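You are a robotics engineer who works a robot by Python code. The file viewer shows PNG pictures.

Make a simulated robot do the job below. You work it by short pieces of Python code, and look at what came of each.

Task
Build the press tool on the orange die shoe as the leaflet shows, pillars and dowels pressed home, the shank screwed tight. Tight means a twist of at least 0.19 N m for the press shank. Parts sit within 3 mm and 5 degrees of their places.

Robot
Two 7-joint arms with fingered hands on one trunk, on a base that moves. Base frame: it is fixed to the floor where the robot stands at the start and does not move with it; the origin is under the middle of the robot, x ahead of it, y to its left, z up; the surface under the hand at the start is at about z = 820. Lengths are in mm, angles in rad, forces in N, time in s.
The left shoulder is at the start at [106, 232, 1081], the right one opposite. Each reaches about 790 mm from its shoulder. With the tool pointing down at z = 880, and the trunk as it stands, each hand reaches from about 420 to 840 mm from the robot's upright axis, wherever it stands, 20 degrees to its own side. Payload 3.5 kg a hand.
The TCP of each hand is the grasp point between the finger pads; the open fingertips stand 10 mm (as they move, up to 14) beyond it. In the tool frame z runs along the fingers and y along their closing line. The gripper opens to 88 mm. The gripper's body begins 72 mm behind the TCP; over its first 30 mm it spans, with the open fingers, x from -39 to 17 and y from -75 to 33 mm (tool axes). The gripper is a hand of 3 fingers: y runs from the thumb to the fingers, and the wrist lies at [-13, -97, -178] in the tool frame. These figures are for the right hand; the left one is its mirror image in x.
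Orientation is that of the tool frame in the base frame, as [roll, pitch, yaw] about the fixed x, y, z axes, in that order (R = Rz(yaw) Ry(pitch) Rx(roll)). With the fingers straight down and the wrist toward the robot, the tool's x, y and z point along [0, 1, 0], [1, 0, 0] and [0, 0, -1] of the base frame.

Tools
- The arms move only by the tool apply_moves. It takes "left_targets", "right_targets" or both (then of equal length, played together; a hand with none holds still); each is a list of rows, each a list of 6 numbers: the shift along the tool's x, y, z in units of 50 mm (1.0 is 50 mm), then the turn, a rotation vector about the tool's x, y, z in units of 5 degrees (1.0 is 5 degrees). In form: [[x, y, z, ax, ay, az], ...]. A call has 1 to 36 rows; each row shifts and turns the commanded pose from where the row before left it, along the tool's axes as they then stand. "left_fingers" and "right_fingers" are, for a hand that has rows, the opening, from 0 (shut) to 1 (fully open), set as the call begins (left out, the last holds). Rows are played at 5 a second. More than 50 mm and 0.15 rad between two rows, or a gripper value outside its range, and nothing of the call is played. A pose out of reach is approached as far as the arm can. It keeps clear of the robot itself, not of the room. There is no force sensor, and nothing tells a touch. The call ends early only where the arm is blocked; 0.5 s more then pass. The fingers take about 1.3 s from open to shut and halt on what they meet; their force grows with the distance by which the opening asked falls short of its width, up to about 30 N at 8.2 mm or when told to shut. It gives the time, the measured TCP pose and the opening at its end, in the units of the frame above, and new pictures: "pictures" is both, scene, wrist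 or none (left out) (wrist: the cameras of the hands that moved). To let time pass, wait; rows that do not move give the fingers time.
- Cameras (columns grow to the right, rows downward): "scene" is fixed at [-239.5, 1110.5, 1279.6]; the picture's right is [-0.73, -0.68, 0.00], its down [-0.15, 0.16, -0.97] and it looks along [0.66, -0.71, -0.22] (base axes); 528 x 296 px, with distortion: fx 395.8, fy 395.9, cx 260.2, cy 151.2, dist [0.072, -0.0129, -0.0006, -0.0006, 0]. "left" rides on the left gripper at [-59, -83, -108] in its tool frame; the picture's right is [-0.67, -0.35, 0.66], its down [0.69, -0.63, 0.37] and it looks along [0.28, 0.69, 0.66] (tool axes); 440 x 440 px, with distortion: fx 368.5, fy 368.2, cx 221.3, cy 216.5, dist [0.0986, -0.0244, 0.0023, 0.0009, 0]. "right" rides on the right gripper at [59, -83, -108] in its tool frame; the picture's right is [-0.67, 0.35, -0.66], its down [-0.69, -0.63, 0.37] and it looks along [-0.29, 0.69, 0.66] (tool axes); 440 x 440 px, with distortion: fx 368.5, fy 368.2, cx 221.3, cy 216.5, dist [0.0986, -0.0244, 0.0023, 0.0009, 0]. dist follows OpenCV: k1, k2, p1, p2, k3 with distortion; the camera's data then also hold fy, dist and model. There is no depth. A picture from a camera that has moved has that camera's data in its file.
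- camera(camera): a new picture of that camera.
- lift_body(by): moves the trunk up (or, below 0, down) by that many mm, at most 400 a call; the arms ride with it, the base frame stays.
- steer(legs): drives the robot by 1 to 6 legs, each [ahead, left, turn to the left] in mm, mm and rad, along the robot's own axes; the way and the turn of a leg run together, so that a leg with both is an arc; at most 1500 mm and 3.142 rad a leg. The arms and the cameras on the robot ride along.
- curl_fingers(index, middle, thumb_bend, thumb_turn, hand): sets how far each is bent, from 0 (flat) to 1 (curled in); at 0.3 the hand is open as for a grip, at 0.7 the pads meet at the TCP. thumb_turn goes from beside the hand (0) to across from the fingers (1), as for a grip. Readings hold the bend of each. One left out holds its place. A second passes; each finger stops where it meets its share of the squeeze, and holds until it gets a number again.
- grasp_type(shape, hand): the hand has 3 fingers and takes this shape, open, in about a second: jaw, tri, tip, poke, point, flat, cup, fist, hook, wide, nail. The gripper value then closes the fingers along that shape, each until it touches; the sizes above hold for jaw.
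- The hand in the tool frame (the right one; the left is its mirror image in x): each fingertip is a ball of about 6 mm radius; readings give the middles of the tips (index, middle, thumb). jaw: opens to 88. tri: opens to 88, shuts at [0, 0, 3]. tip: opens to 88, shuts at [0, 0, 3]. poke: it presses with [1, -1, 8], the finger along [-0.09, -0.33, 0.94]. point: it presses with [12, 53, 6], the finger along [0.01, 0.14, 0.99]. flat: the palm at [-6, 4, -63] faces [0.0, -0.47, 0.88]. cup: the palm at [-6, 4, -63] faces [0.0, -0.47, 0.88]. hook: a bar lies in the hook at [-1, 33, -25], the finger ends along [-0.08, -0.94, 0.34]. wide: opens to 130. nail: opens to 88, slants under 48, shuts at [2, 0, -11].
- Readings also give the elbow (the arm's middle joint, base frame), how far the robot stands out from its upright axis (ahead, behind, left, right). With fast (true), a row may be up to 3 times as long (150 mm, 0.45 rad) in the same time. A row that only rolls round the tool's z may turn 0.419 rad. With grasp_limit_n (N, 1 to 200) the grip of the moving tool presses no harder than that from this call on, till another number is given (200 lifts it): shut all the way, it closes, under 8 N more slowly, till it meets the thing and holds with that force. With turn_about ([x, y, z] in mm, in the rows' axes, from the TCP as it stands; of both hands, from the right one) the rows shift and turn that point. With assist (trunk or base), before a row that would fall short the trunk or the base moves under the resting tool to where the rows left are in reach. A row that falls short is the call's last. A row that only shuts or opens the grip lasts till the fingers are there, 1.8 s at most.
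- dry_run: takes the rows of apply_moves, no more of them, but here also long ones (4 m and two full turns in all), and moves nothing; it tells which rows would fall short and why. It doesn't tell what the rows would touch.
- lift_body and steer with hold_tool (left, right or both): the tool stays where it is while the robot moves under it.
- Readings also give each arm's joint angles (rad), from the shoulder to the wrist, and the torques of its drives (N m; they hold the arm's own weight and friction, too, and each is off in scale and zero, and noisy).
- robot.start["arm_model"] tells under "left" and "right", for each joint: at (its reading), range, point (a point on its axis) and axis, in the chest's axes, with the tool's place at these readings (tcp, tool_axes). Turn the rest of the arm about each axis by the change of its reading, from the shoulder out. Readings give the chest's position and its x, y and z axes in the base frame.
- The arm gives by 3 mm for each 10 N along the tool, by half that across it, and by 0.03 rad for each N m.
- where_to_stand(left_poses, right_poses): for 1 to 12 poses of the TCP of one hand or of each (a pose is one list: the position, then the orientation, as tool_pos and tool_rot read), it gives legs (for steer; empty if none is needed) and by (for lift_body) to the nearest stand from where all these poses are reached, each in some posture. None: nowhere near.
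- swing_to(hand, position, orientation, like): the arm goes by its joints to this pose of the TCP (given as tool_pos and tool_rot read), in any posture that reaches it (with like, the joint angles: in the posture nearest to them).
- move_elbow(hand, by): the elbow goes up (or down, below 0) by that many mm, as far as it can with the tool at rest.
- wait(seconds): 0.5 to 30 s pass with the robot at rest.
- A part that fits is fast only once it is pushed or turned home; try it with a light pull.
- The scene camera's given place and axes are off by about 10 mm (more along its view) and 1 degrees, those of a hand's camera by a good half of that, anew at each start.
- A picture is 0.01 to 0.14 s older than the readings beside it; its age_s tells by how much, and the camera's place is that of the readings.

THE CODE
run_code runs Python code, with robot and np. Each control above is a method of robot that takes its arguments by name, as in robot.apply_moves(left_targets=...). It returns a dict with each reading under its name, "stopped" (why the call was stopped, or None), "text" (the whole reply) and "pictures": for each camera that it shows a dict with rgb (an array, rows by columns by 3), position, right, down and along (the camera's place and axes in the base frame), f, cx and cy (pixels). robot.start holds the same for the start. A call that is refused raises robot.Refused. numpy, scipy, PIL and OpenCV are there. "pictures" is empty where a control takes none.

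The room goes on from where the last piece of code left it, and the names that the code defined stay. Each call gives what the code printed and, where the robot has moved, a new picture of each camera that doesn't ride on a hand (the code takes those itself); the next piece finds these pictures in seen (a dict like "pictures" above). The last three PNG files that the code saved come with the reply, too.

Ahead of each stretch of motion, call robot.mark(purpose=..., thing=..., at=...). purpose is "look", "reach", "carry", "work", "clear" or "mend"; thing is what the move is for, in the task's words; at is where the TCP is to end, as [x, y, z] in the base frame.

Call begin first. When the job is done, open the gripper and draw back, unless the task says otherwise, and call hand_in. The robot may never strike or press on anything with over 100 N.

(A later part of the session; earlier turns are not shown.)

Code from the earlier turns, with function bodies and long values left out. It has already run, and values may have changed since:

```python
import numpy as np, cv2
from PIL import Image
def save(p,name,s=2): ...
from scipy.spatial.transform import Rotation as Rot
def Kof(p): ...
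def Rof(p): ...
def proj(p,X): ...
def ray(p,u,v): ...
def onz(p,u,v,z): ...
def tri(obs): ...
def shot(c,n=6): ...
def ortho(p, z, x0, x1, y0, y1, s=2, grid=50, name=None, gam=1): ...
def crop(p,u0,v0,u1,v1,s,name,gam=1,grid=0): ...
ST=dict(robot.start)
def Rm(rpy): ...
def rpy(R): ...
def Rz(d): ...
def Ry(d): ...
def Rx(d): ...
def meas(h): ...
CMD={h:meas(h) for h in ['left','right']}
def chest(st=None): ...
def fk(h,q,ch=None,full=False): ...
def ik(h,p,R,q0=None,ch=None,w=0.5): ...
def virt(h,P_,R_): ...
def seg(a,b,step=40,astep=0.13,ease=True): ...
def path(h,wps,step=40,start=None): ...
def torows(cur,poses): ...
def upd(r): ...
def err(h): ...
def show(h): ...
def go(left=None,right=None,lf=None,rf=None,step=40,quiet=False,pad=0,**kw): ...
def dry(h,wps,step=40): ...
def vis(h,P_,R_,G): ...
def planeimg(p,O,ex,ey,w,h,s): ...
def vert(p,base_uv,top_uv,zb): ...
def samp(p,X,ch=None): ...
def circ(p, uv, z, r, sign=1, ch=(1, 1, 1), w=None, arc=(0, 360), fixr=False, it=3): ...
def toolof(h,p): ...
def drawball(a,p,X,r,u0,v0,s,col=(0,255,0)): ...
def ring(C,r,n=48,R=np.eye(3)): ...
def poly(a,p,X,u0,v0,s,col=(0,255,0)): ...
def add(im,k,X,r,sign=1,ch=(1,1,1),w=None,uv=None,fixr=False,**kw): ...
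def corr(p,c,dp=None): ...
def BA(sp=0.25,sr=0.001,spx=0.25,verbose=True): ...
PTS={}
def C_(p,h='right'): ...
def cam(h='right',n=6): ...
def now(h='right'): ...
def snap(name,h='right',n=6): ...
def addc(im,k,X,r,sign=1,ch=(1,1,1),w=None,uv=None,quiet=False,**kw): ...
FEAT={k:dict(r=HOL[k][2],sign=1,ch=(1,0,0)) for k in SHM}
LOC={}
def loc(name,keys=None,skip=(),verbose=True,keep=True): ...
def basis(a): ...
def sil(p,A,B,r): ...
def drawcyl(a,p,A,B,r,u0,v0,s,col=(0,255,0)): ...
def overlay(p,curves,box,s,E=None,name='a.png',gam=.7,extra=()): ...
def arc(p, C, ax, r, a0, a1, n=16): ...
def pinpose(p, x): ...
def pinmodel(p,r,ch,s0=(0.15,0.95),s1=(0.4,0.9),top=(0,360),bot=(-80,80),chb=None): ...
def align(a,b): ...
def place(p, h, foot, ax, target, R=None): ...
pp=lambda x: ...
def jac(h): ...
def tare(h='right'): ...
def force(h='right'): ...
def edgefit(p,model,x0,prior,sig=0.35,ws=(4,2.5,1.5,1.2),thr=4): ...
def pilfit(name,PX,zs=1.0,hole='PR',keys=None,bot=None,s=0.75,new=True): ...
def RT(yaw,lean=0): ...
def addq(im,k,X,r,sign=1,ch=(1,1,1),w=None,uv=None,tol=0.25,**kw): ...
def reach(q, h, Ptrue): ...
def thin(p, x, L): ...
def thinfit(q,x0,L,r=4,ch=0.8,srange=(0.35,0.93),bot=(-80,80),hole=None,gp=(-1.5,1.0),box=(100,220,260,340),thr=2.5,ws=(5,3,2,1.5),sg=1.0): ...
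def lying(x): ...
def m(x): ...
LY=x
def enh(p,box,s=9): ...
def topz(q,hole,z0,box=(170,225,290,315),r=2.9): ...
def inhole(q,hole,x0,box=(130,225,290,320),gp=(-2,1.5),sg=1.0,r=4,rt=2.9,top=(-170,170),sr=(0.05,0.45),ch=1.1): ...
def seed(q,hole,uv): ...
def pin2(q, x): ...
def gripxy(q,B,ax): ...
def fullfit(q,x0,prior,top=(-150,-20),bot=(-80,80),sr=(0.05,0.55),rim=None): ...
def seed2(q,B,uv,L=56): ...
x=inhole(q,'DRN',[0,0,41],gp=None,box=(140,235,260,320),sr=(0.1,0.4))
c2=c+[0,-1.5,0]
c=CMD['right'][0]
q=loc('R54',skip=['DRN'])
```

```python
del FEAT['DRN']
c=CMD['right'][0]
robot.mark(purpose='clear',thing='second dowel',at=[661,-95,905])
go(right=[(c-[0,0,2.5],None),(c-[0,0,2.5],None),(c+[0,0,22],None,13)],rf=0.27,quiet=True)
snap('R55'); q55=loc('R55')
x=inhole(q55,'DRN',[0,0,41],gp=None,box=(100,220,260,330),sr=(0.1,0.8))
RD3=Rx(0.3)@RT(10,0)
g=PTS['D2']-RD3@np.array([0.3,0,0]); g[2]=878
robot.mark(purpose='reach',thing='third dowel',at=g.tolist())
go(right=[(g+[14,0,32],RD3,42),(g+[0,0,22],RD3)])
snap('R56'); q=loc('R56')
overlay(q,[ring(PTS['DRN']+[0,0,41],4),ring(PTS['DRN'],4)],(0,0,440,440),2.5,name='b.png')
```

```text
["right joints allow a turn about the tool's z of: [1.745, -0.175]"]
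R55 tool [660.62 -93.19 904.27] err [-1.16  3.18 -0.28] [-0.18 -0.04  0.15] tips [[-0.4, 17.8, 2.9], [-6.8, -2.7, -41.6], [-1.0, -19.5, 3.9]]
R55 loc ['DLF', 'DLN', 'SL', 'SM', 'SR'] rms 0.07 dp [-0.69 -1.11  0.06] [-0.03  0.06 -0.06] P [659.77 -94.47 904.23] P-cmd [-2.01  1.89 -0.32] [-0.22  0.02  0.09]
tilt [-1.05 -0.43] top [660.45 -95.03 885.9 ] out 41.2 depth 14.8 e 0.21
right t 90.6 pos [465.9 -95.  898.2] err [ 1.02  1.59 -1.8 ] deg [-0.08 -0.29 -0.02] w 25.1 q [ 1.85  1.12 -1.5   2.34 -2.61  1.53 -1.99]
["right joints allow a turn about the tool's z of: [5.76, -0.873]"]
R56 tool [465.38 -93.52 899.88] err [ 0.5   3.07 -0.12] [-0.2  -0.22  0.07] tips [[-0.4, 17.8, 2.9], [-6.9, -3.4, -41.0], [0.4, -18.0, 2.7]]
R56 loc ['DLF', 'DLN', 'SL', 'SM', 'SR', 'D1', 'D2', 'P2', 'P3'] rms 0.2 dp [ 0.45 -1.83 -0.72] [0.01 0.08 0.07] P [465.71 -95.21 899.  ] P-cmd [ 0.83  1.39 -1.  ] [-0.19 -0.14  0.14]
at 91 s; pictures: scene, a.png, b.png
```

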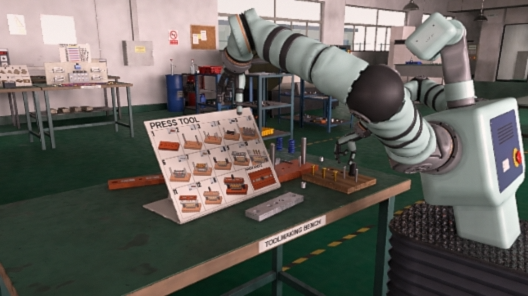

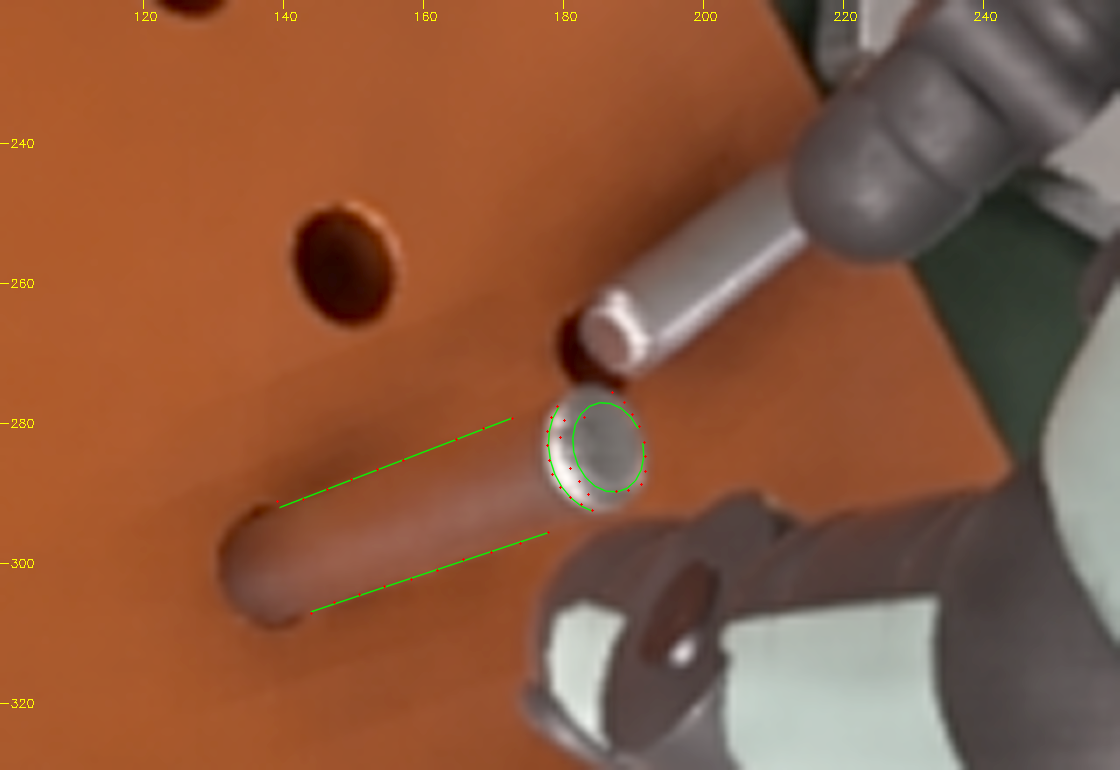

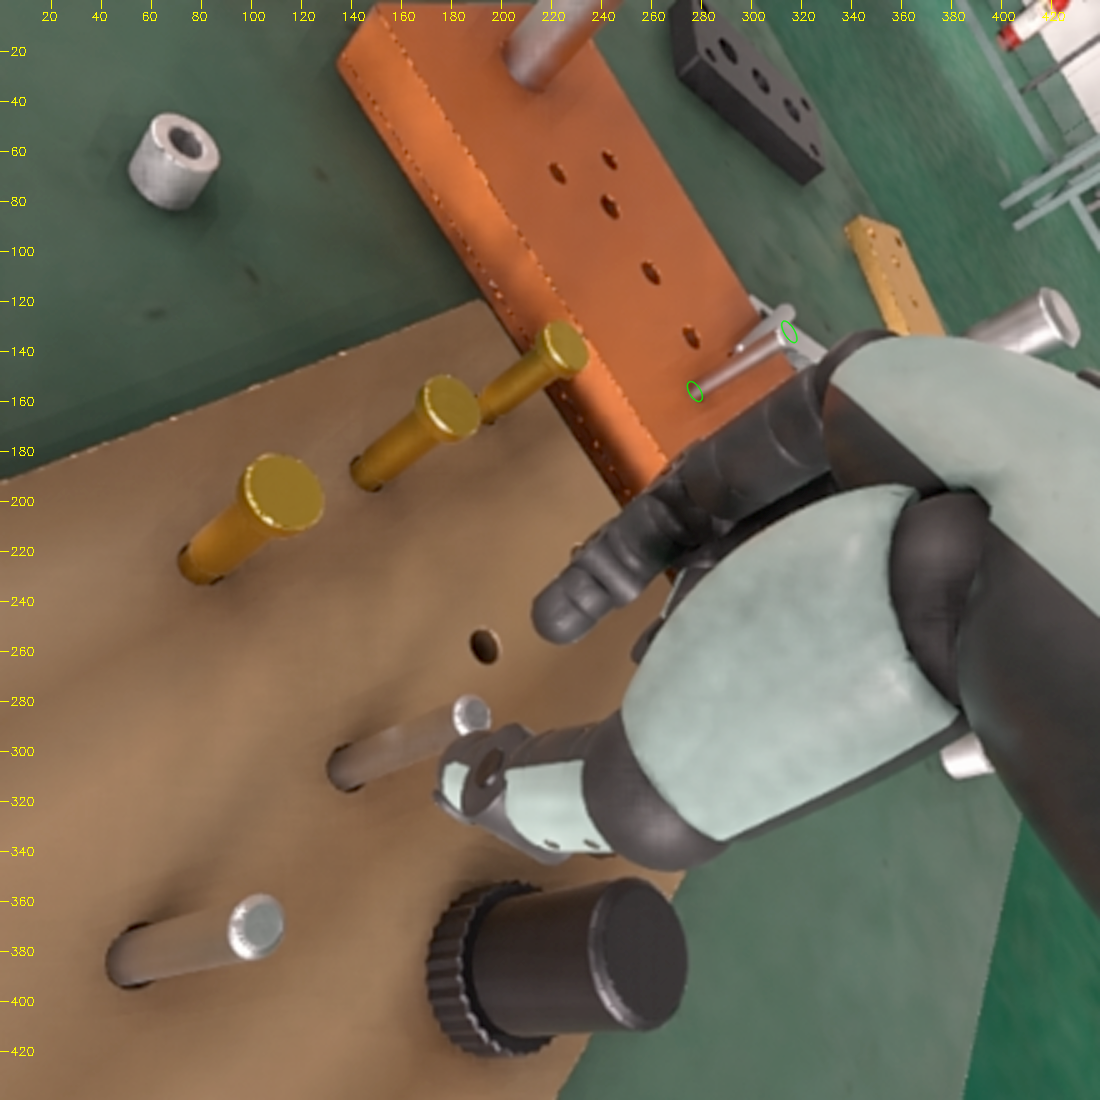

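```python
out=[]
for nm,box in [('R55',(165,262,210,305)),('R56',(290,112,335,155))]:
    qq=LOC[nm]; H=PTS['DRN']
    out.append(overlay(qq,[ring(H+[0,0,40],2.7),ring(H+[0,0,38.7],4)],box,14,name=None,gam=.8))
Image.fromarray(np.hstack(out)).save('a.png')
qq=LOC['R56']
out=[overlay(qq,[ring(PTS['D1']+[0,0,0.7],2.7),ring(PTS['D1']-[0,0,.6],4)],(80,348,125,391),14,name=None,gam=.8),overlay(LOC['R55'],[ring([LY[0],LY[1],LY[4]],2.7,R=basis(np.array([1,-.04,0]))),ring([LY[0]+1.3,LY[1],LY[4]],4,R=basis(np.array([1,-.04,0])))],(170,245,215,288),14,name=None,gam=.8)]
Image.fromarray(np.hstack(out)).save('b.png')
```

```text
at 91 s; pictures: a.png, b.png
```

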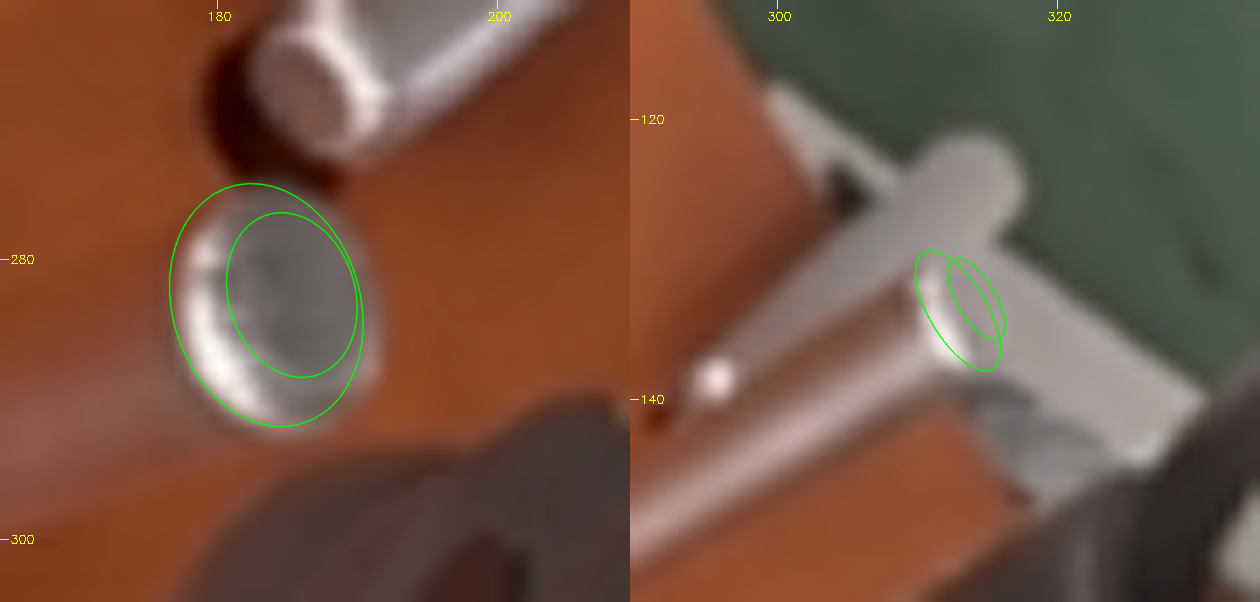

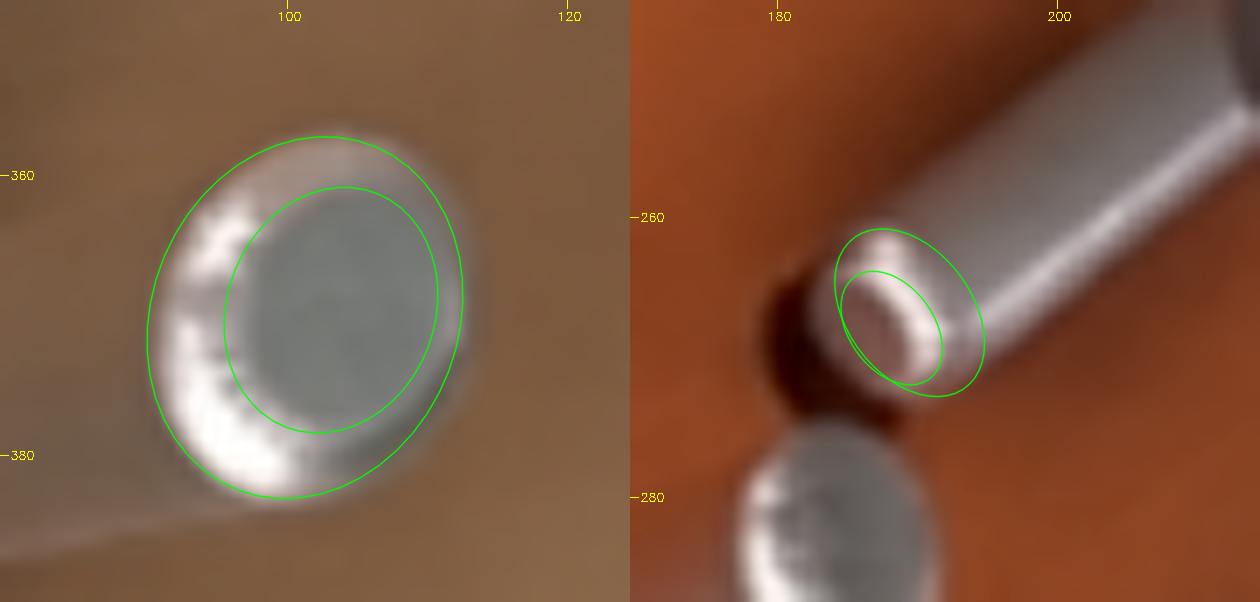

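```python
g=PTS['D2']-q['R']@np.array([0.3,-0.3,0]); g[2]=877.6
go(right=[(reach(q,'right',g),None)],step=11,quiet=True)
go(right=[(CMD['right'][0],None)],rf=0,grasp_limit_n=12,pad=2,quiet=True)
del FEAT['D2']
snap('R57'); q=loc('R57')
a1=overlay(q,[ring(PTS['D2'],4),ring(PTS['D2']*[1,1,0]+[0,0,837],4)],(130,240,260,320),8,name=None)
DL=q['P'][2]-3-825.6
robot.mark(purpose='carry',thing='third dowel',at=[708,-9,900])
c=CMD['right'][0]
go(right=[(c+[0,0,14],None,7),(c+[0,0,28],None,15)],quiet=True)
snap('R58'); q=loc('R58')
x,B,ax=thinfit(q,[0.3,-0.3,0,0.0],DL,ch=1.3,gp=(0.3,-0.3),sg=0.5)
Image.fromarray(a1).save('b.png')
```

```text
["right joints allow a turn about the tool's z of: [5.76, -0.873]"]
["right joints allow a turn about the tool's z of: [5.76, -0.873]"]
R57 tool [465.89 -96.6  878.96] err [1.54 1.32 0.36] [-0.31 -0.03  0.02] tips [[3.1, 9.2, 3.3], [-7.3, -3.2, -46.3], [-0.7, -4.7, 1.7]]
R57 loc ['DLN', 'SL', 'SM', 'SR', 'D1', 'P2'] rms 0.08 dp [ 0.18 -0.12 -0.4 ] [0.   0.07 0.04] P [465.95 -96.65 878.44] P-cmd [ 1.61  1.27 -0.16] [-0.31  0.04  0.06]
["right joints allow a turn about the tool's z of: [5.76, -0.873]"]
R58 tool [463.24 -95.91 906.95] err [-1.11  2.02  0.35] [-0.15 -0.04  0.08] tips [[1.2, 9.2, 2.9], [-7.1, -2.5, -49.3], [0.9, -6.0, 2.0]]
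R58 loc ['DLF', 'DLN', 'SL', 'SM', 'SR', 'D1', 'P2', 'P3'] rms 0.1 dp [ 1.16 -0.76 -0.63] [-0.12  0.1  -0.01] P [464.2  -96.92 906.24] P-cmd [-0.15  1.   -0.36] [-0.27  0.06  0.07]
x [ 0.25 -0.33] [0.003, -0.039] e 0.49 n 29 B [461.83 -96.89 853.44] tilt [2.28 0.18]
at 96 s; pictures: scene, a.png, b.png
```

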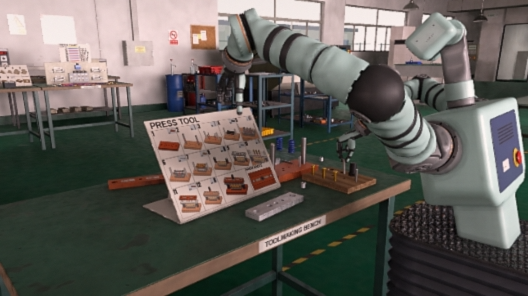

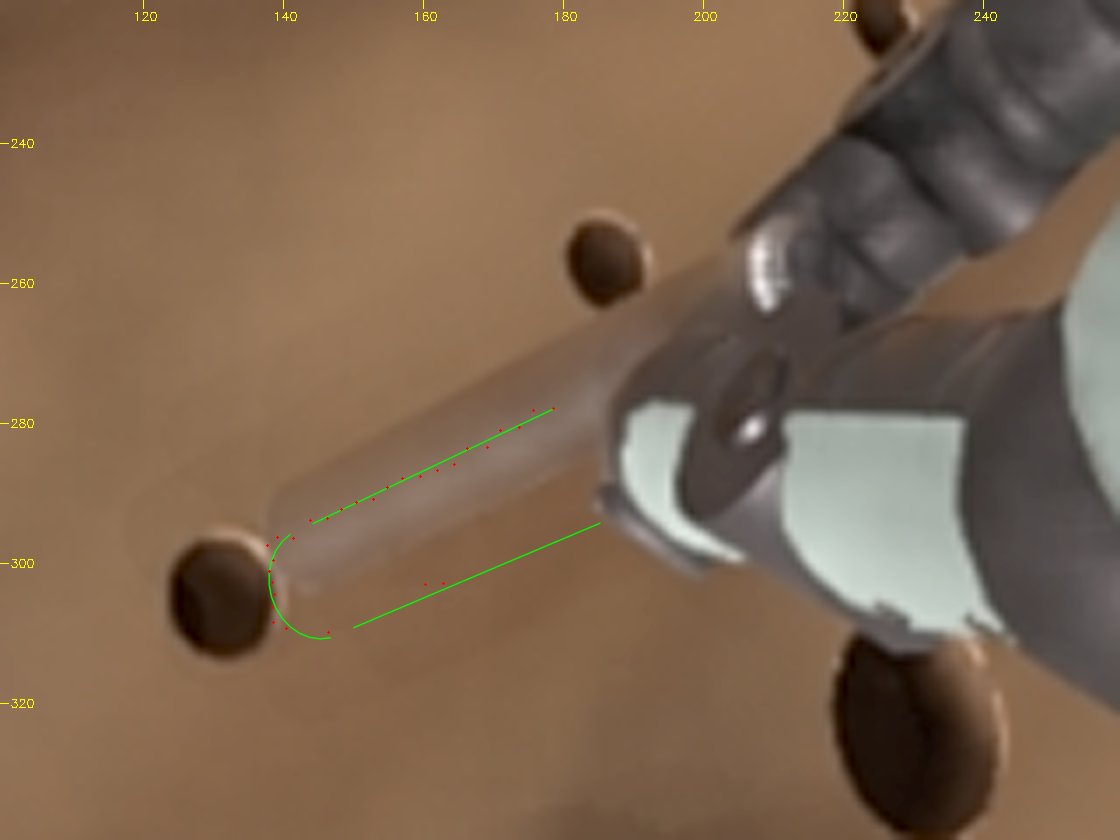

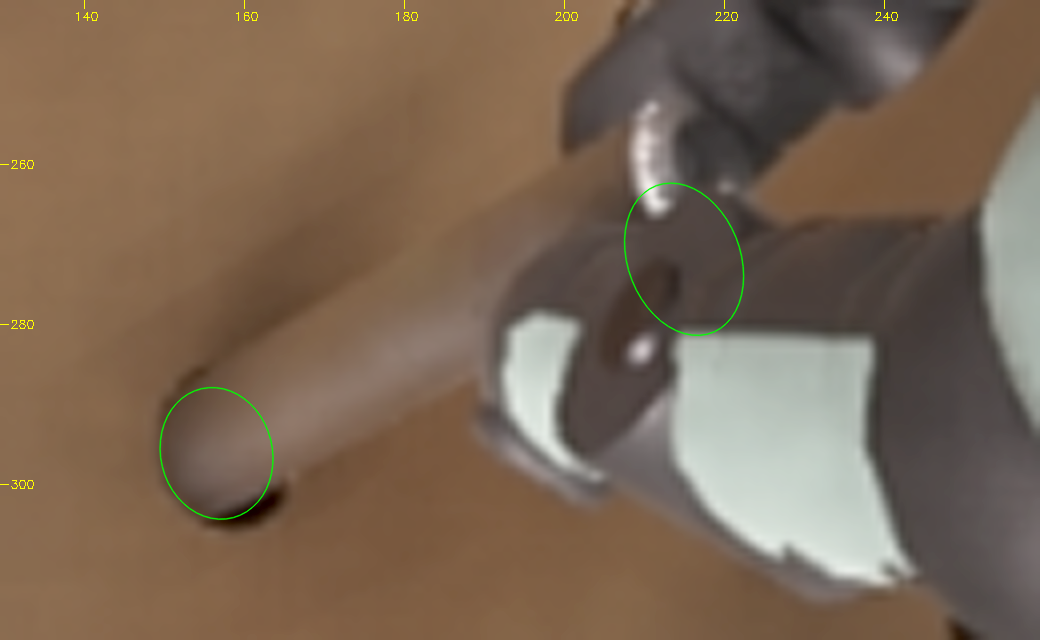

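```python
LD=56.8
def pin2(q,x):
    ax=np.array([x[3],x[4],1.]); ax/=np.linalg.norm(ax); return x[:3],x[:3]+LD*ax,ax
def fullfit(q,x0,prior,top=None,bot=(-80,80),sr=(0.05,0.55),sr2=None,rim=(-70,10),box=(125,240,255,320),extra=(),ws=(3,2,1.5)):
    def m(x):
        B,T,ax=pin2(q,x); cs=[B+o+np.linspace(*s,14)[:,None]*(T-B) for o,s in zip(sil(q,B,T,3.95),(sr,sr2 or sr))]
        if top: cs.append(arc(q,T,ax,2.6,*top,14))
        if rim: cs.append(arc(q,T-1.3*ax,ax,3.95,*rim,10))
        if bot: cs.append(arc(q,B+ax*1.2,ax,3.95,*bot,14))
        return cs
    x,sd,E,e=edgefit(q,m,x0,prior,thr=2.5,ws=ws); B,T,ax=pin2(q,x)
    print('foot',B,'tilt',np.degrees(x[3:]),'top',T,'grip',gripxy(q,B,ax),'top tool',q['R'].T@(T-q['P']),'foot tool',q['R'].T@(B-q['P']),'e',round(e,2)); return x,overlay(q,m(x),box,8,E,name=None,extra=extra)
q7=LOC['R57']
x7,a7=fullfit(q7,seed2(q7,np.r_[PTS['D2'][:2],825.6],(216,258),LD),lambda x:np.r_[(x[2]-825.6)/.1,(x[:2]+x[3:]*6-PTS['D2'][:2])/0.3],bot=None,sr=(0.25,0.6))
zf=825.6+q['P'][2]-q7['P'][2]
x8,a8=fullfit(q,seed2(q,onz(q,144,296,zf),(214.5,257),LD),lambda x:np.r_[(x[2]-zf)/.1])
Image.fromarray(np.vstack([a7,a8])).save('a.png')
```

```text
foot [464.19 -96.38 825.61] tilt [5.5  2.58] top [469.6  -93.83 882.09] grip [1.96 3.41] top tool [ 2.14  4.08 -3.66] foot tool [ 0.58 -1.66 52.83] e 0.22
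foot [462.96 -93.85 853.41] tilt [4.48 0.84] top [467.38 -93.03 910.04] grip [3.27 3.28] top tool [ 3.28  3.82 -3.8 ] foot tool [ 3.2  -0.63 52.83] e 0.2
at 96 s; pictures: a.png
```

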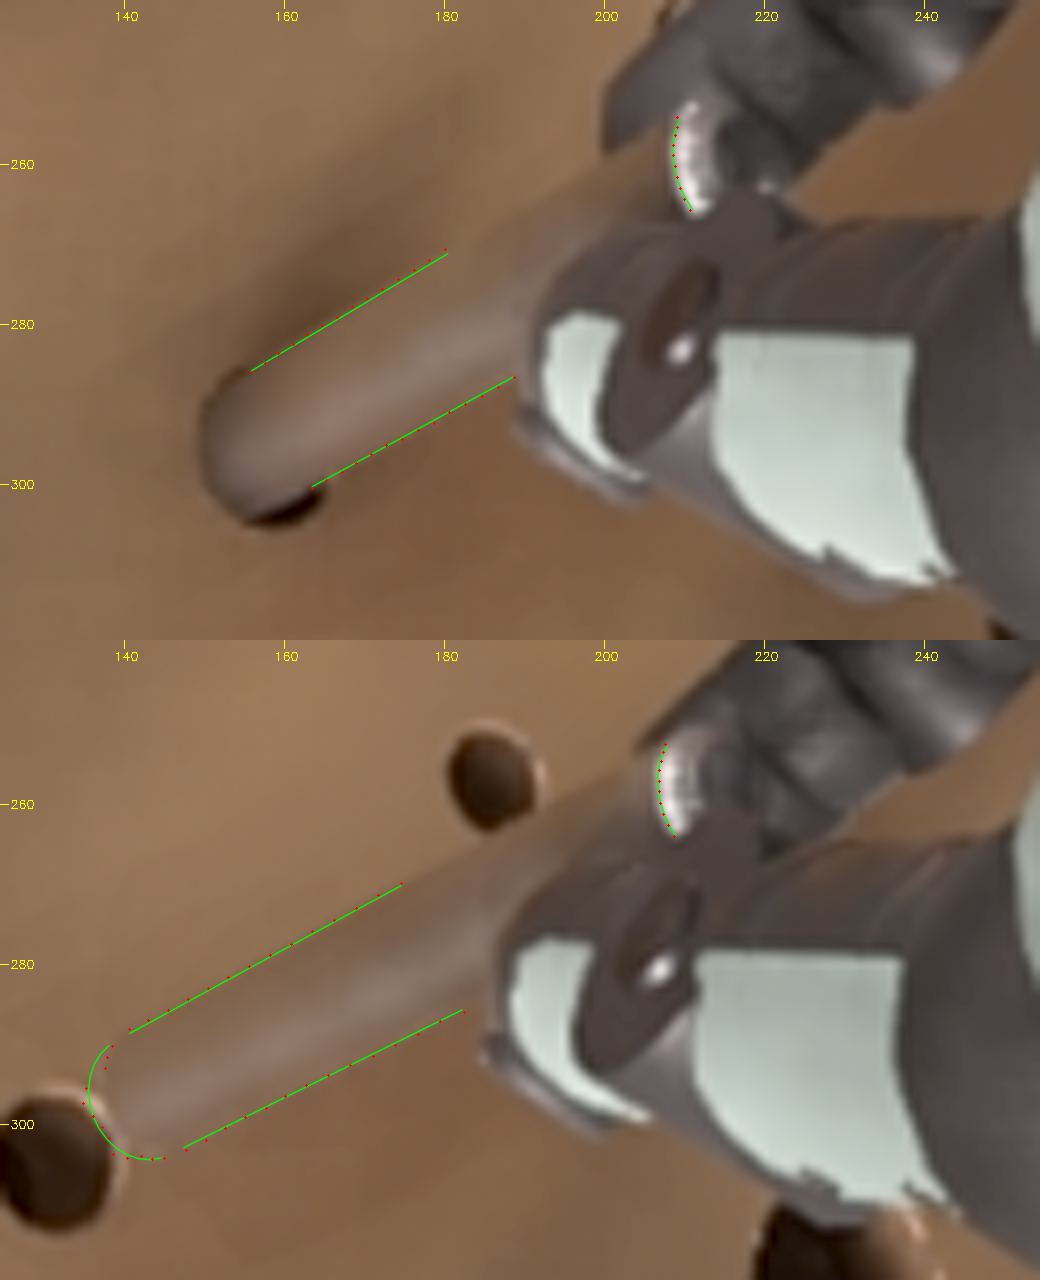

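```python
robot.mark(purpose='mend',thing='third dowel: back into the rack to grip anew',at=[463,-99,880])
B,T,ax=pin2(q,x8); B=B+[0.7,-0.3,0]
P_,R_=place(q,'right',B,ax,np.r_[PTS['D2'][:2],839],R=Ry(-2.5))
go(right=[(P_,R_,8),(P_-[0,0,9],R_,4.5)],grasp_limit_n=7)
snap('R59'); q=loc('R59')
overlay(q,[ring(PTS['D2']*[1,1,0]+[0,0,837],4.6)],(110,230,270,330),7)
```

```text
right t 97.2 pos [462.2 -99.9 883.2] err [-1.    0.17  0.03] deg [-0.42 -0.12 -0.08] w 3.4 q [ 1.82  1.11 -1.54  2.38 -2.73  1.55 -1.94]
["right joints allow a turn about the tool's z of: [5.76, -0.873]"]
R59 tool [ 461.53 -100.05  885.02] err [-1.67  0.02  1.85] [-0.51  0.16 -0.03] tips [[1.2, 9.2, 2.9], [-6.8, -2.6, -45.5], [0.2, -7.5, 3.1]]
R59 loc ['DLF', 'DLN', 'SL', 'SM', 'D1', 'P2'] rms 0.09 dp [ 0.52  0.13 -1.25] [ 0.05 -0.05  0.07] P [462.21 -99.69 883.83] P-cmd [-0.99  0.38  0.66] [-0.47  0.11  0.04]
at 97 s; pictures: scene, a.png
```

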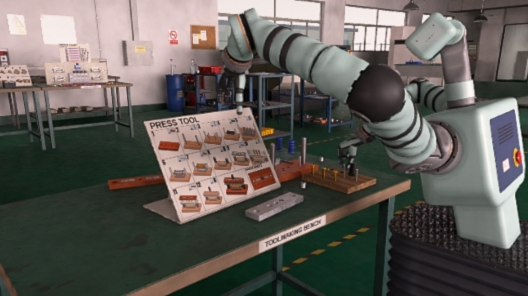

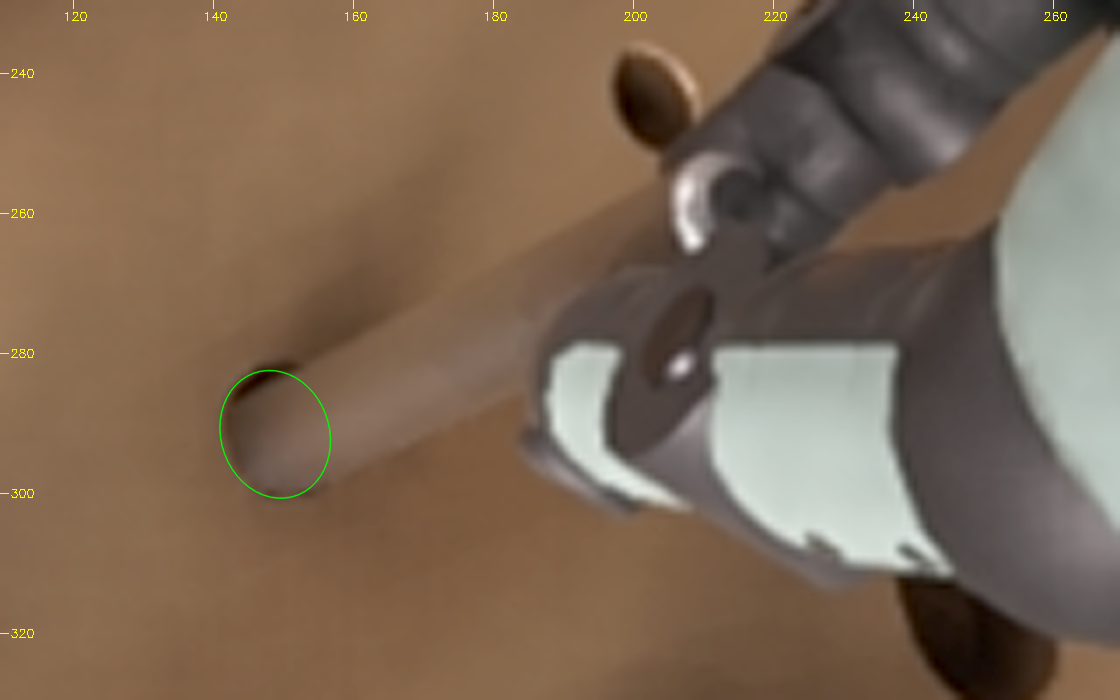

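```python
c=CMD['right'][0]
go(right=[(c+[0.8,1,-4.5],None)],quiet=True)
g=PTS['D2']-RD3@np.array([-2.5,1.5,0]); g[2]=877.5
go(right=[(CMD['right'][0],None),(CMD['right'][0],None),(g+[0,-1,17],RD3,9)],rf=0.25,quiet=True)
upd(robot.grasp_type(shape='jaw',hand='right'))
snap('R60'); q=loc('R60')
C=addq('R60',None,PTS['D2'],3.9,sign=-1,w=2.5)
overlay(q,[ring(PTS['D2'],4)],(110,230,270,330),7)
```

```text
["right joints allow a turn about the tool's z of: [5.585, -0.873]"]
["right joints allow a turn about the tool's z of: [5.76, -0.873]"]
R60 tool [461.75 -94.82 893.66] err [-1.17  0.27 -0.84] [-0.14 -0.05  0.06] tips [[4.4, 49.3, 2.6], [-8.1, 43.9, 3.4], [0.1, -48.7, 1.1]]
R60 loc ['DLF', 'DLN', 'SL', 'SR', 'D1', 'P2', 'P3'] rms 0.12 dp [0.43 0.45 0.52] [ 0.01  0.01 -0.04] P [462.13 -94.42 894.16] P-cmd [-0.78  0.68 -0.34] [-0.13 -0.04  0.02]
R60 None [200.62 278.5 ] [465.68 -96.26 881.61] 4.1 0.05
at 101 s; pictures: scene, a.png
```

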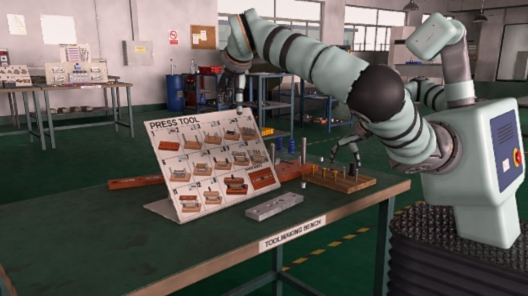

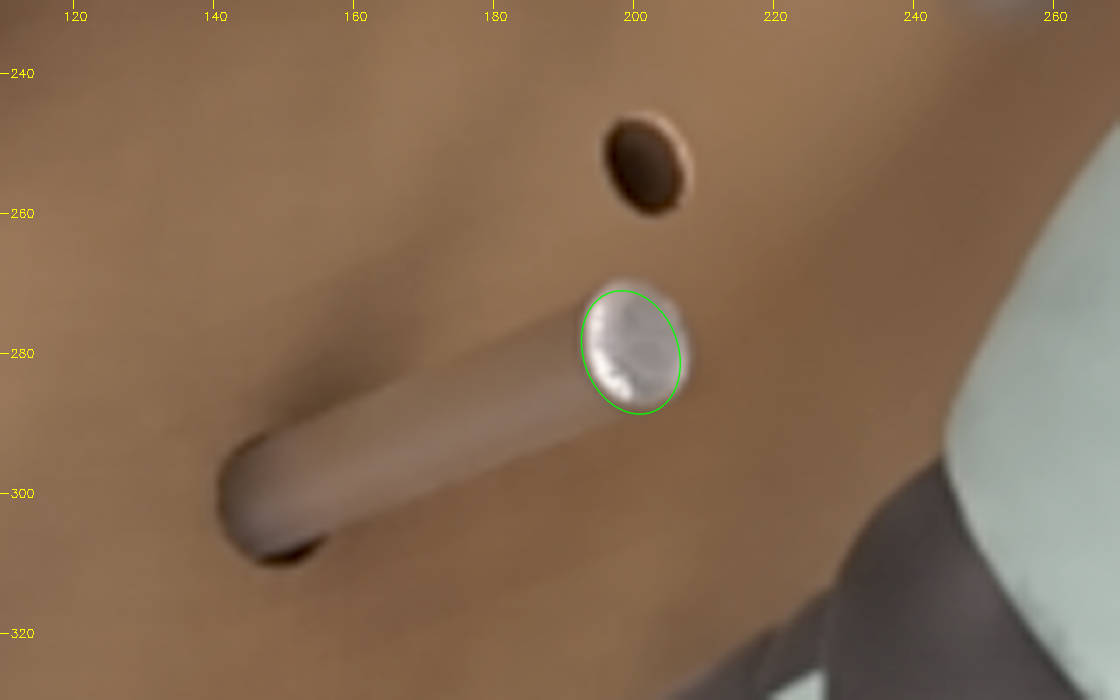

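```python
robot.mark(purpose='reach',thing='third dowel',at=[462,-94,877])
g=np.r_[C[:2],0]-q['R']@np.array([-3,3,0]); g[2]=877; c=reach(q,'right',g)
go(right=[(c+[0,0,16.5],None),(c+[0,0,16],None),(c+[0,0,14],None),(c,None,5)],rf=0.2,grasp_limit_n=9,quiet=True)
def vgrip(): 
    upd(robot.curl_fingers(index=0.692,middle=0.692,thumb_bend=0.706,hand='right')); print(ST['right_bend'],ST['right_fingertips'])
vgrip()
snap('R61'); q7=loc('R61')
a7=overlay(q7,[ring(PTS['D2'],4),ring(PTS['D2']*[1,1,0]+[0,0,837],4)],(125,240,255,320),8,name='a.png')
```

```text
["right joints allow a turn about the tool's z of: [5.76, -0.873]"]
[0.69, 0.68, 0.71, 1.0] [[5.6, 7.2, 3.2], [-8.8, 7.9, 4.2], [0.3, -7.5, 2.5]]
R61 tool [461.89 -92.06 876.99] err [-1.09  2.45 -0.35] [-0.14 -0.13 -0.08] tips [[5.6, 7.2, 3.2], [-8.8, 7.9, 4.2], [0.3, -7.5, 2.5]]
R61 loc ['DLF', 'DLN', 'SL', 'SM', 'SR', 'D1', 'P2'] rms 0.13 dp [ 0.5  -0.96  0.4 ] [-0.09  0.08  0.09] P [462.29 -93.05 877.31] P-cmd [-0.69  1.46 -0.03] [-0.23 -0.05  0.01]
at 105 s; pictures: scene, a.png
```

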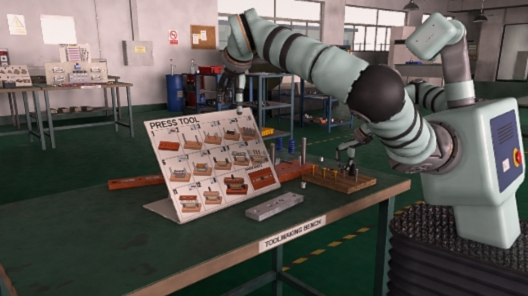

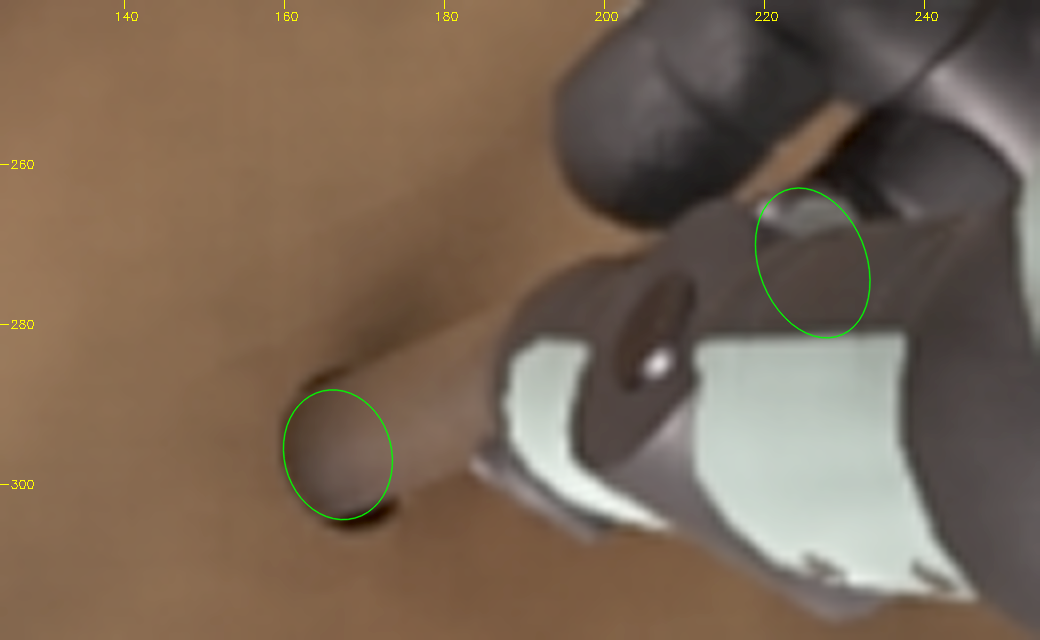

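```python
upd(robot.curl_fingers(index=0.702,middle=0.702,thumb_bend=0.712,hand='right')); print(ST['right_bend'],ST['right_fingertips'])
snap('R62'); q7=loc('R62')
a7=overlay(q7,[ring(PTS['D2'],4),ring(PTS['D2']*[1,1,0]+[0,0,837],4)],(125,240,255,320),8,name=None)
robot.mark(purpose='carry',thing='third dowel',at=[705,-7,900])
c=CMD['right'][0]
go(right=[(c+[0,0,14],None,7),(c+[0,0,30],None,16)],quiet=True)
snap('R63'); q=loc('R63')
zf=825.6+q['P'][2]-q7['P'][2]
x8,a8=fullfit(q,seed2(q,np.r_[C[:2]+(q['P']-q7['P'])[:2],zf],(226,270),LD),lambda x:np.r_[(x[2]-zf)/.1],rim=None,ws=(5,3,2,1.5))
Image.fromarray(np.vstack([a7,a8])).save('a.png')
```

```text
[0.69, 0.69, 0.71, 1.0] [[4.9, 5.1, 3.6], [-10.8, 7.5, 3.7], [-0.4, -4.2, 2.1]]
R62 tool [461.89 -92.06 876.79] err [-1.09  2.44 -0.55] [-0.15 -0.13 -0.07] tips [[4.9, 5.1, 3.6], [-10.8, 7.5, 3.7], [-0.4, -4.2, 2.1]]
R62 loc ['DLF', 'DLN', 'SL', 'SR', 'D1', 'P2'] rms 0.12 dp [ 0.5  -1.13  0.33] [-0.01  0.06  0.09] P [462.33 -93.07 877.03] P-cmd [-0.65  1.44 -0.31] [-0.16 -0.07  0.01]
["right joints allow a turn about the tool's z of: [5.76, -0.873]"]
R63 tool [463.12 -94.16 906.76] err [ 0.14  0.34 -0.58] [-0.2  -0.15  0.05] tips [[4.9, 5.1, 3.6], [-10.8, 7.5, 3.7], [-0.8, -3.8, 1.4]]
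R63 loc ['DLF', 'DLN', 'SL', 'SR', 'D1', 'P2', 'P3'] rms 0.1 dp [-1.15  0.59  0.47] [ 0.07  0.04 -0.03] P [461.88 -93.5  907.13] P-cmd [-1.1   1.   -0.21] [-0.14 -0.11  0.02]
foot [463.16 -95.99 855.7 ] tilt [ 48.03 -15.09] top [ 498.93 -107.23  898.37] grip [-22.32  38.6 ] top tool [-19.98  34.07   8.79] foot tool [-2.8   0.7  51.42] e 0.42
at 107 s; pictures: scene, a.png
```

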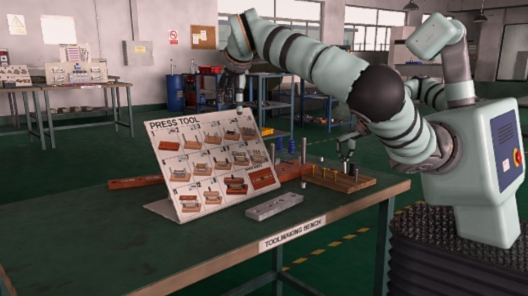

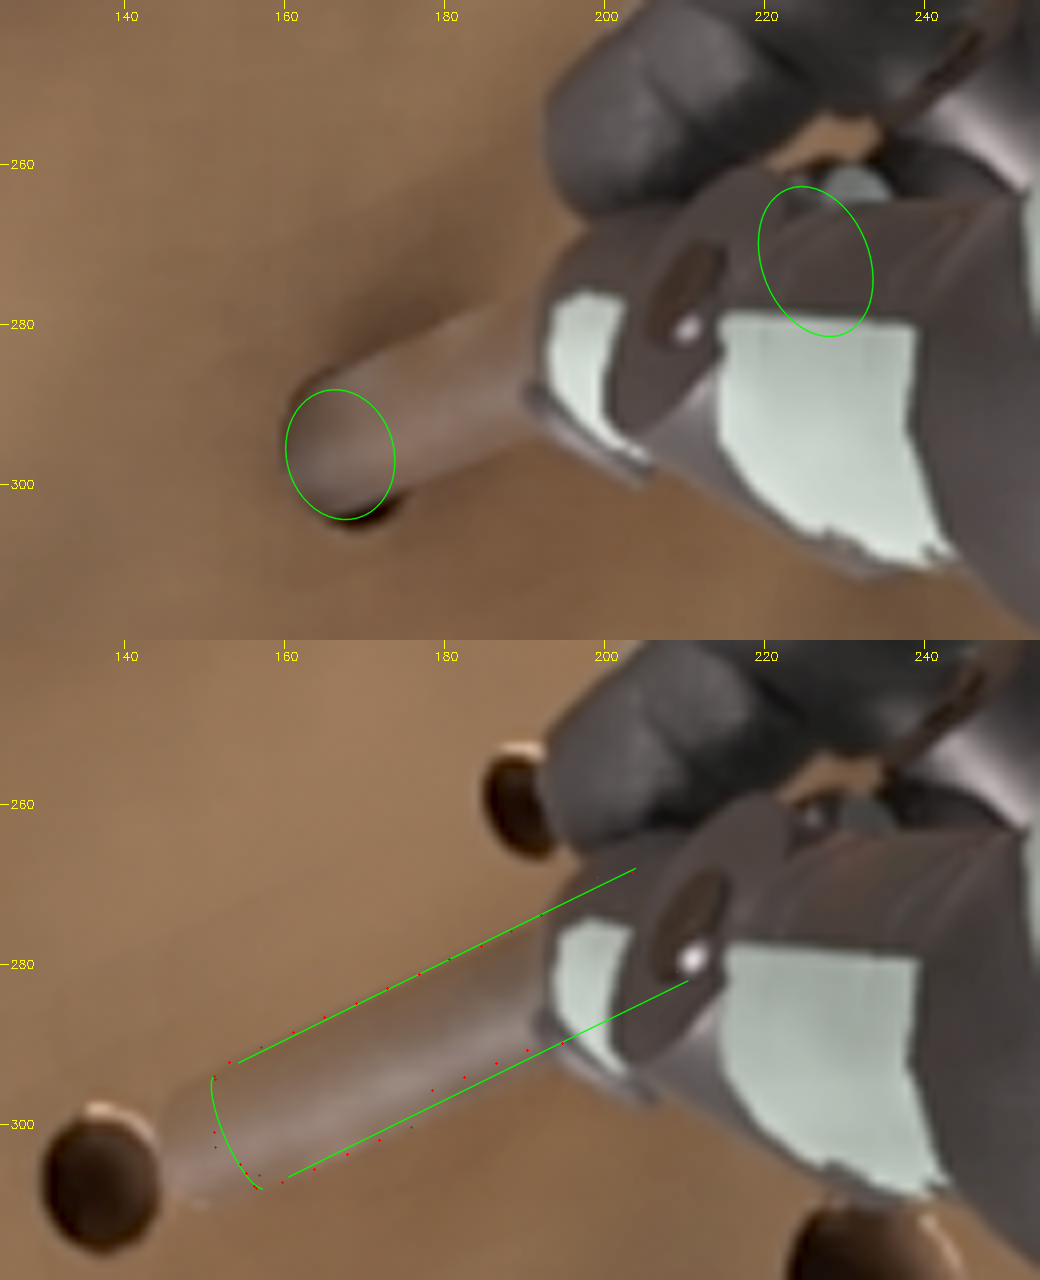

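```python
def handfit(q,zf,topuv,footuv=None,x0=None,hole=None,**kw):
    if x0 is None: x0=seed2(q,onz(q,*footuv,zf),topuv,LD)
    pr=lambda x:np.r_[(x[2]-zf)/.05,(proj(q,pin2(q,x)[1])[0]-topuv)/0.5]
    ex=[ring(PTS[hole],4)] if hole else []
    x,a=fullfit(q,x0,pr,rim=None,extra=ex+[ring(pin2(q,x0)[1],2.6)],**kw); Image.fromarray(a).save('a.png')
    B,T,ax=pin2(q,x)
    if hole: print('foot-hole',B-PTS[hole])
    return x,B,ax
x,B,ax=handfit(q,zf,(233,265.8),(150.5,302))
```

```text
foot [460.71 -94.9  855.7 ] tilt [ 9.   -2.44] top [469.52 -97.29 911.77] grip [-4.54  5.73] top tool [-5.05  6.87 -4.63] foot tool [-1.3  -1.52 51.42] e 0.17
at 107 s; pictures: a.png
```

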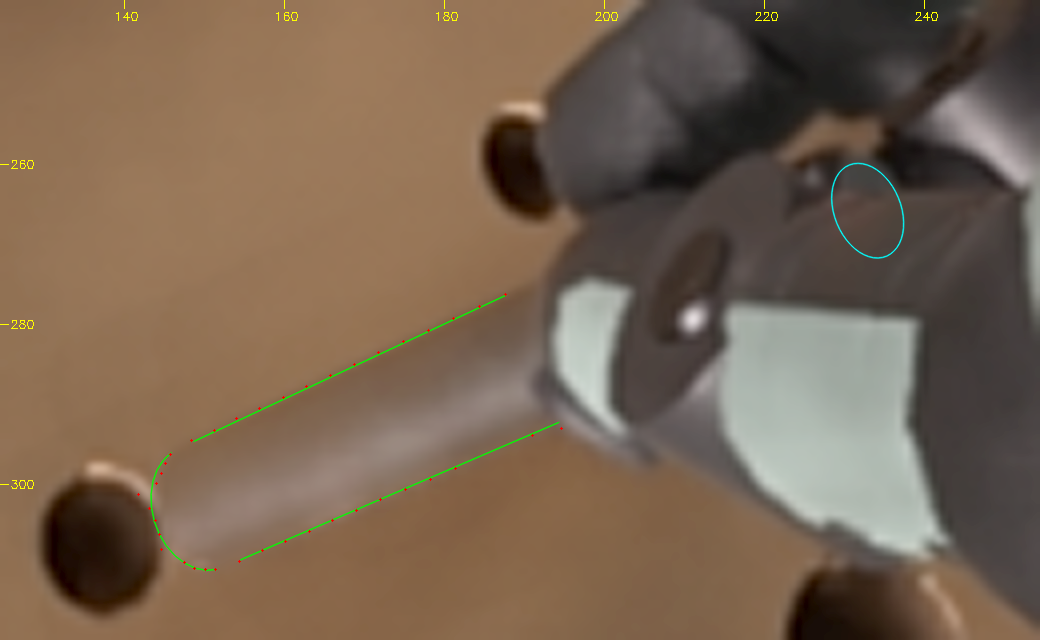

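```python
def tooltopin(q,x):
    B,T,ax=pin2(q,x); return q['R'].T@(B-q['P']),q['R'].T@(T-q['P'])
def carryover(q,FT):
    B=q['P']+q['R']@FT[0]; T=q['P']+q['R']@FT[1]; v=T-B; return np.r_[B,v[0]/v[2],v[1]/v[2]],proj(q,T)[0]
FT=tooltopin(q,x)
P_,R_=place(q,'right',B+[0.4,0,0],ax,PTS['DLF']+[0,0,3],R=Ry(-8.3)@Rx(-2.3))
Rm_=Rot.from_rotvec(Rot.from_matrix(R_@CMD['right'][1].T).as_rotvec()*0.5).as_matrix()@CMD['right'][1]
go(right=[([600,-86,910],Rm_,38),(P_+[-8,-7,8],R_,36),(P_,R_,7)])
snap('R64'); q=loc('R64',skip=['DLF'])
x0,tu=carryover(q,FT)
x,B,ax=handfit(q,x0[2],tu,x0=x0,hole='DLF',ws=(5,3,2,1.5))
```

```text
right t 109.9 pos [700.9  -4.8 899.5] err [-1.39  1.65  0.54] deg [-0.18  0.04 -0.1 ] w 0.0 q [ 1.85  0.56 -1.5   1.22 -2.46  1.18 -2.36]
["right joints allow a turn about the tool's z of: [1.047, -0.349]"]
R64 tool [700.58  -4.26 897.96] err [-1.71  2.19 -1.  ] [-0.32  0.12 -0.09] tips [[4.9, 5.1, 3.6], [-10.8, 7.5, 3.7], [-0.6, -3.2, 0.5]]
R64 loc ['DLN', 'SL', 'SM', 'G1'] rms 0.04 dp [ 0.2  -0.02  0.13] [ 0.01 -0.   -0.07] P [700.73  -4.4  898.08] P-cmd [-1.56  2.06 -0.88] [-0.31  0.12 -0.16]
foot [706.05  -8.   847.11] tilt [ 1.56 -0.02] top [707.59  -8.02 903.89] grip [-4.53  5.62] top tool [-5.06  6.85 -4.62] foot tool [-1.15 -2.22 51.31] e 0.21
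foot-hole [-1.84  0.93  2.46]
at 110 s; pictures: scene, a.png
```

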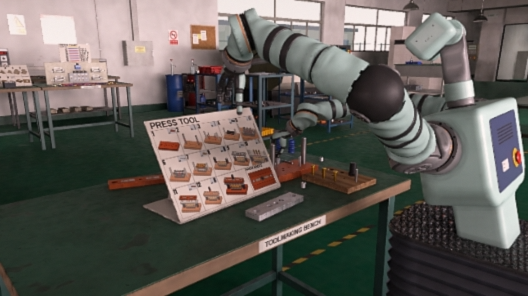

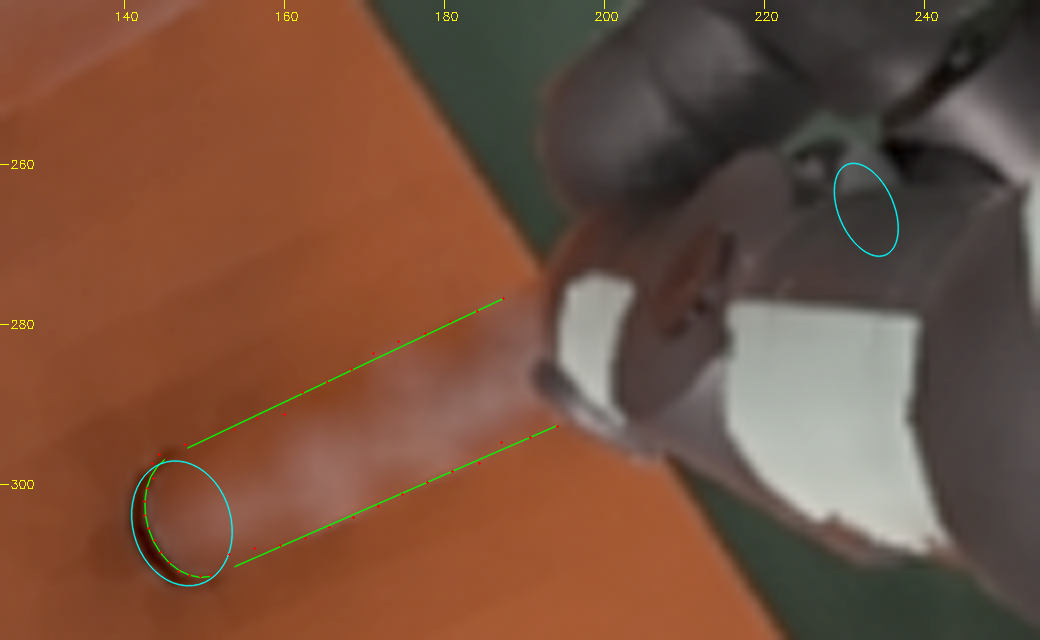

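```python
robot.mark(purpose='work',thing='third dowel: press into the die shoe',at=[703,-6,882])
FT=tooltopin(q,x)
P_,R_=place(q,'right',B,ax,PTS['DLF']+[0,0,1.6],R=Ry(-0.8))
go(right=[(P_,R_)],quiet=True); tare()
snap('R65'); q=loc('R65',skip=['DLF'])
x0,tu=carryover(q,FT)
x,B,ax=handfit(q,x0[2],tu,x0=x0,hole='DLF',ws=(3,2,1.5))
if np.linalg.norm((B-PTS['DLF'])[:2])<0.7:
    c=CMD['right'][0]; d=(PTS['DLF']-B)*[1,1,0]*0.7
    go(right=[(c+d-[0,0,4],None,2),(c+d-[0,0,8],None,4)],quiet=True); force()
    snap('R66'); q=loc('R66',skip=['DLF']); x0,tu=carryover(q,FT); B0,T0,_=pin2(q,x0); print(B0-PTS['DLF'])
    overlay(q,[ring(PTS['DLF'],4),ring(T0,2.6)],(125,240,255,320),8,name='b.png')
```

```text
["right joints allow a turn about the tool's z of: [1.047, -0.524]"]
R65 tool [702.39  -6.12 896.05] err [-1.02  1.27 -1.99] [-0.32  0.18 -0.07] tips [[4.9, 5.1, 3.6], [-10.8, 7.5, 3.7], [-0.6, -3.2, 0.5]]
R65 loc ['DLN', 'SL', 'SM', 'G1'] rms 0.07 dp [0.69 0.27 0.95] [ 0.01  0.   -0.18] P [702.94  -6.19 896.98] P-cmd [-0.48  1.19 -1.06] [-0.31  0.18 -0.25]
foot [708.72  -9.88 846.09] tilt [1.11 0.22] top [709.82  -9.67 902.88] grip [-4.42  5.7 ] top tool [-4.93  6.98 -4.61] foot tool [-1.2  -2.41 51.28] e 0.19
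foot-hole [ 0.83 -0.96  1.44]
at 110 s; pictures: scene, a.png
```

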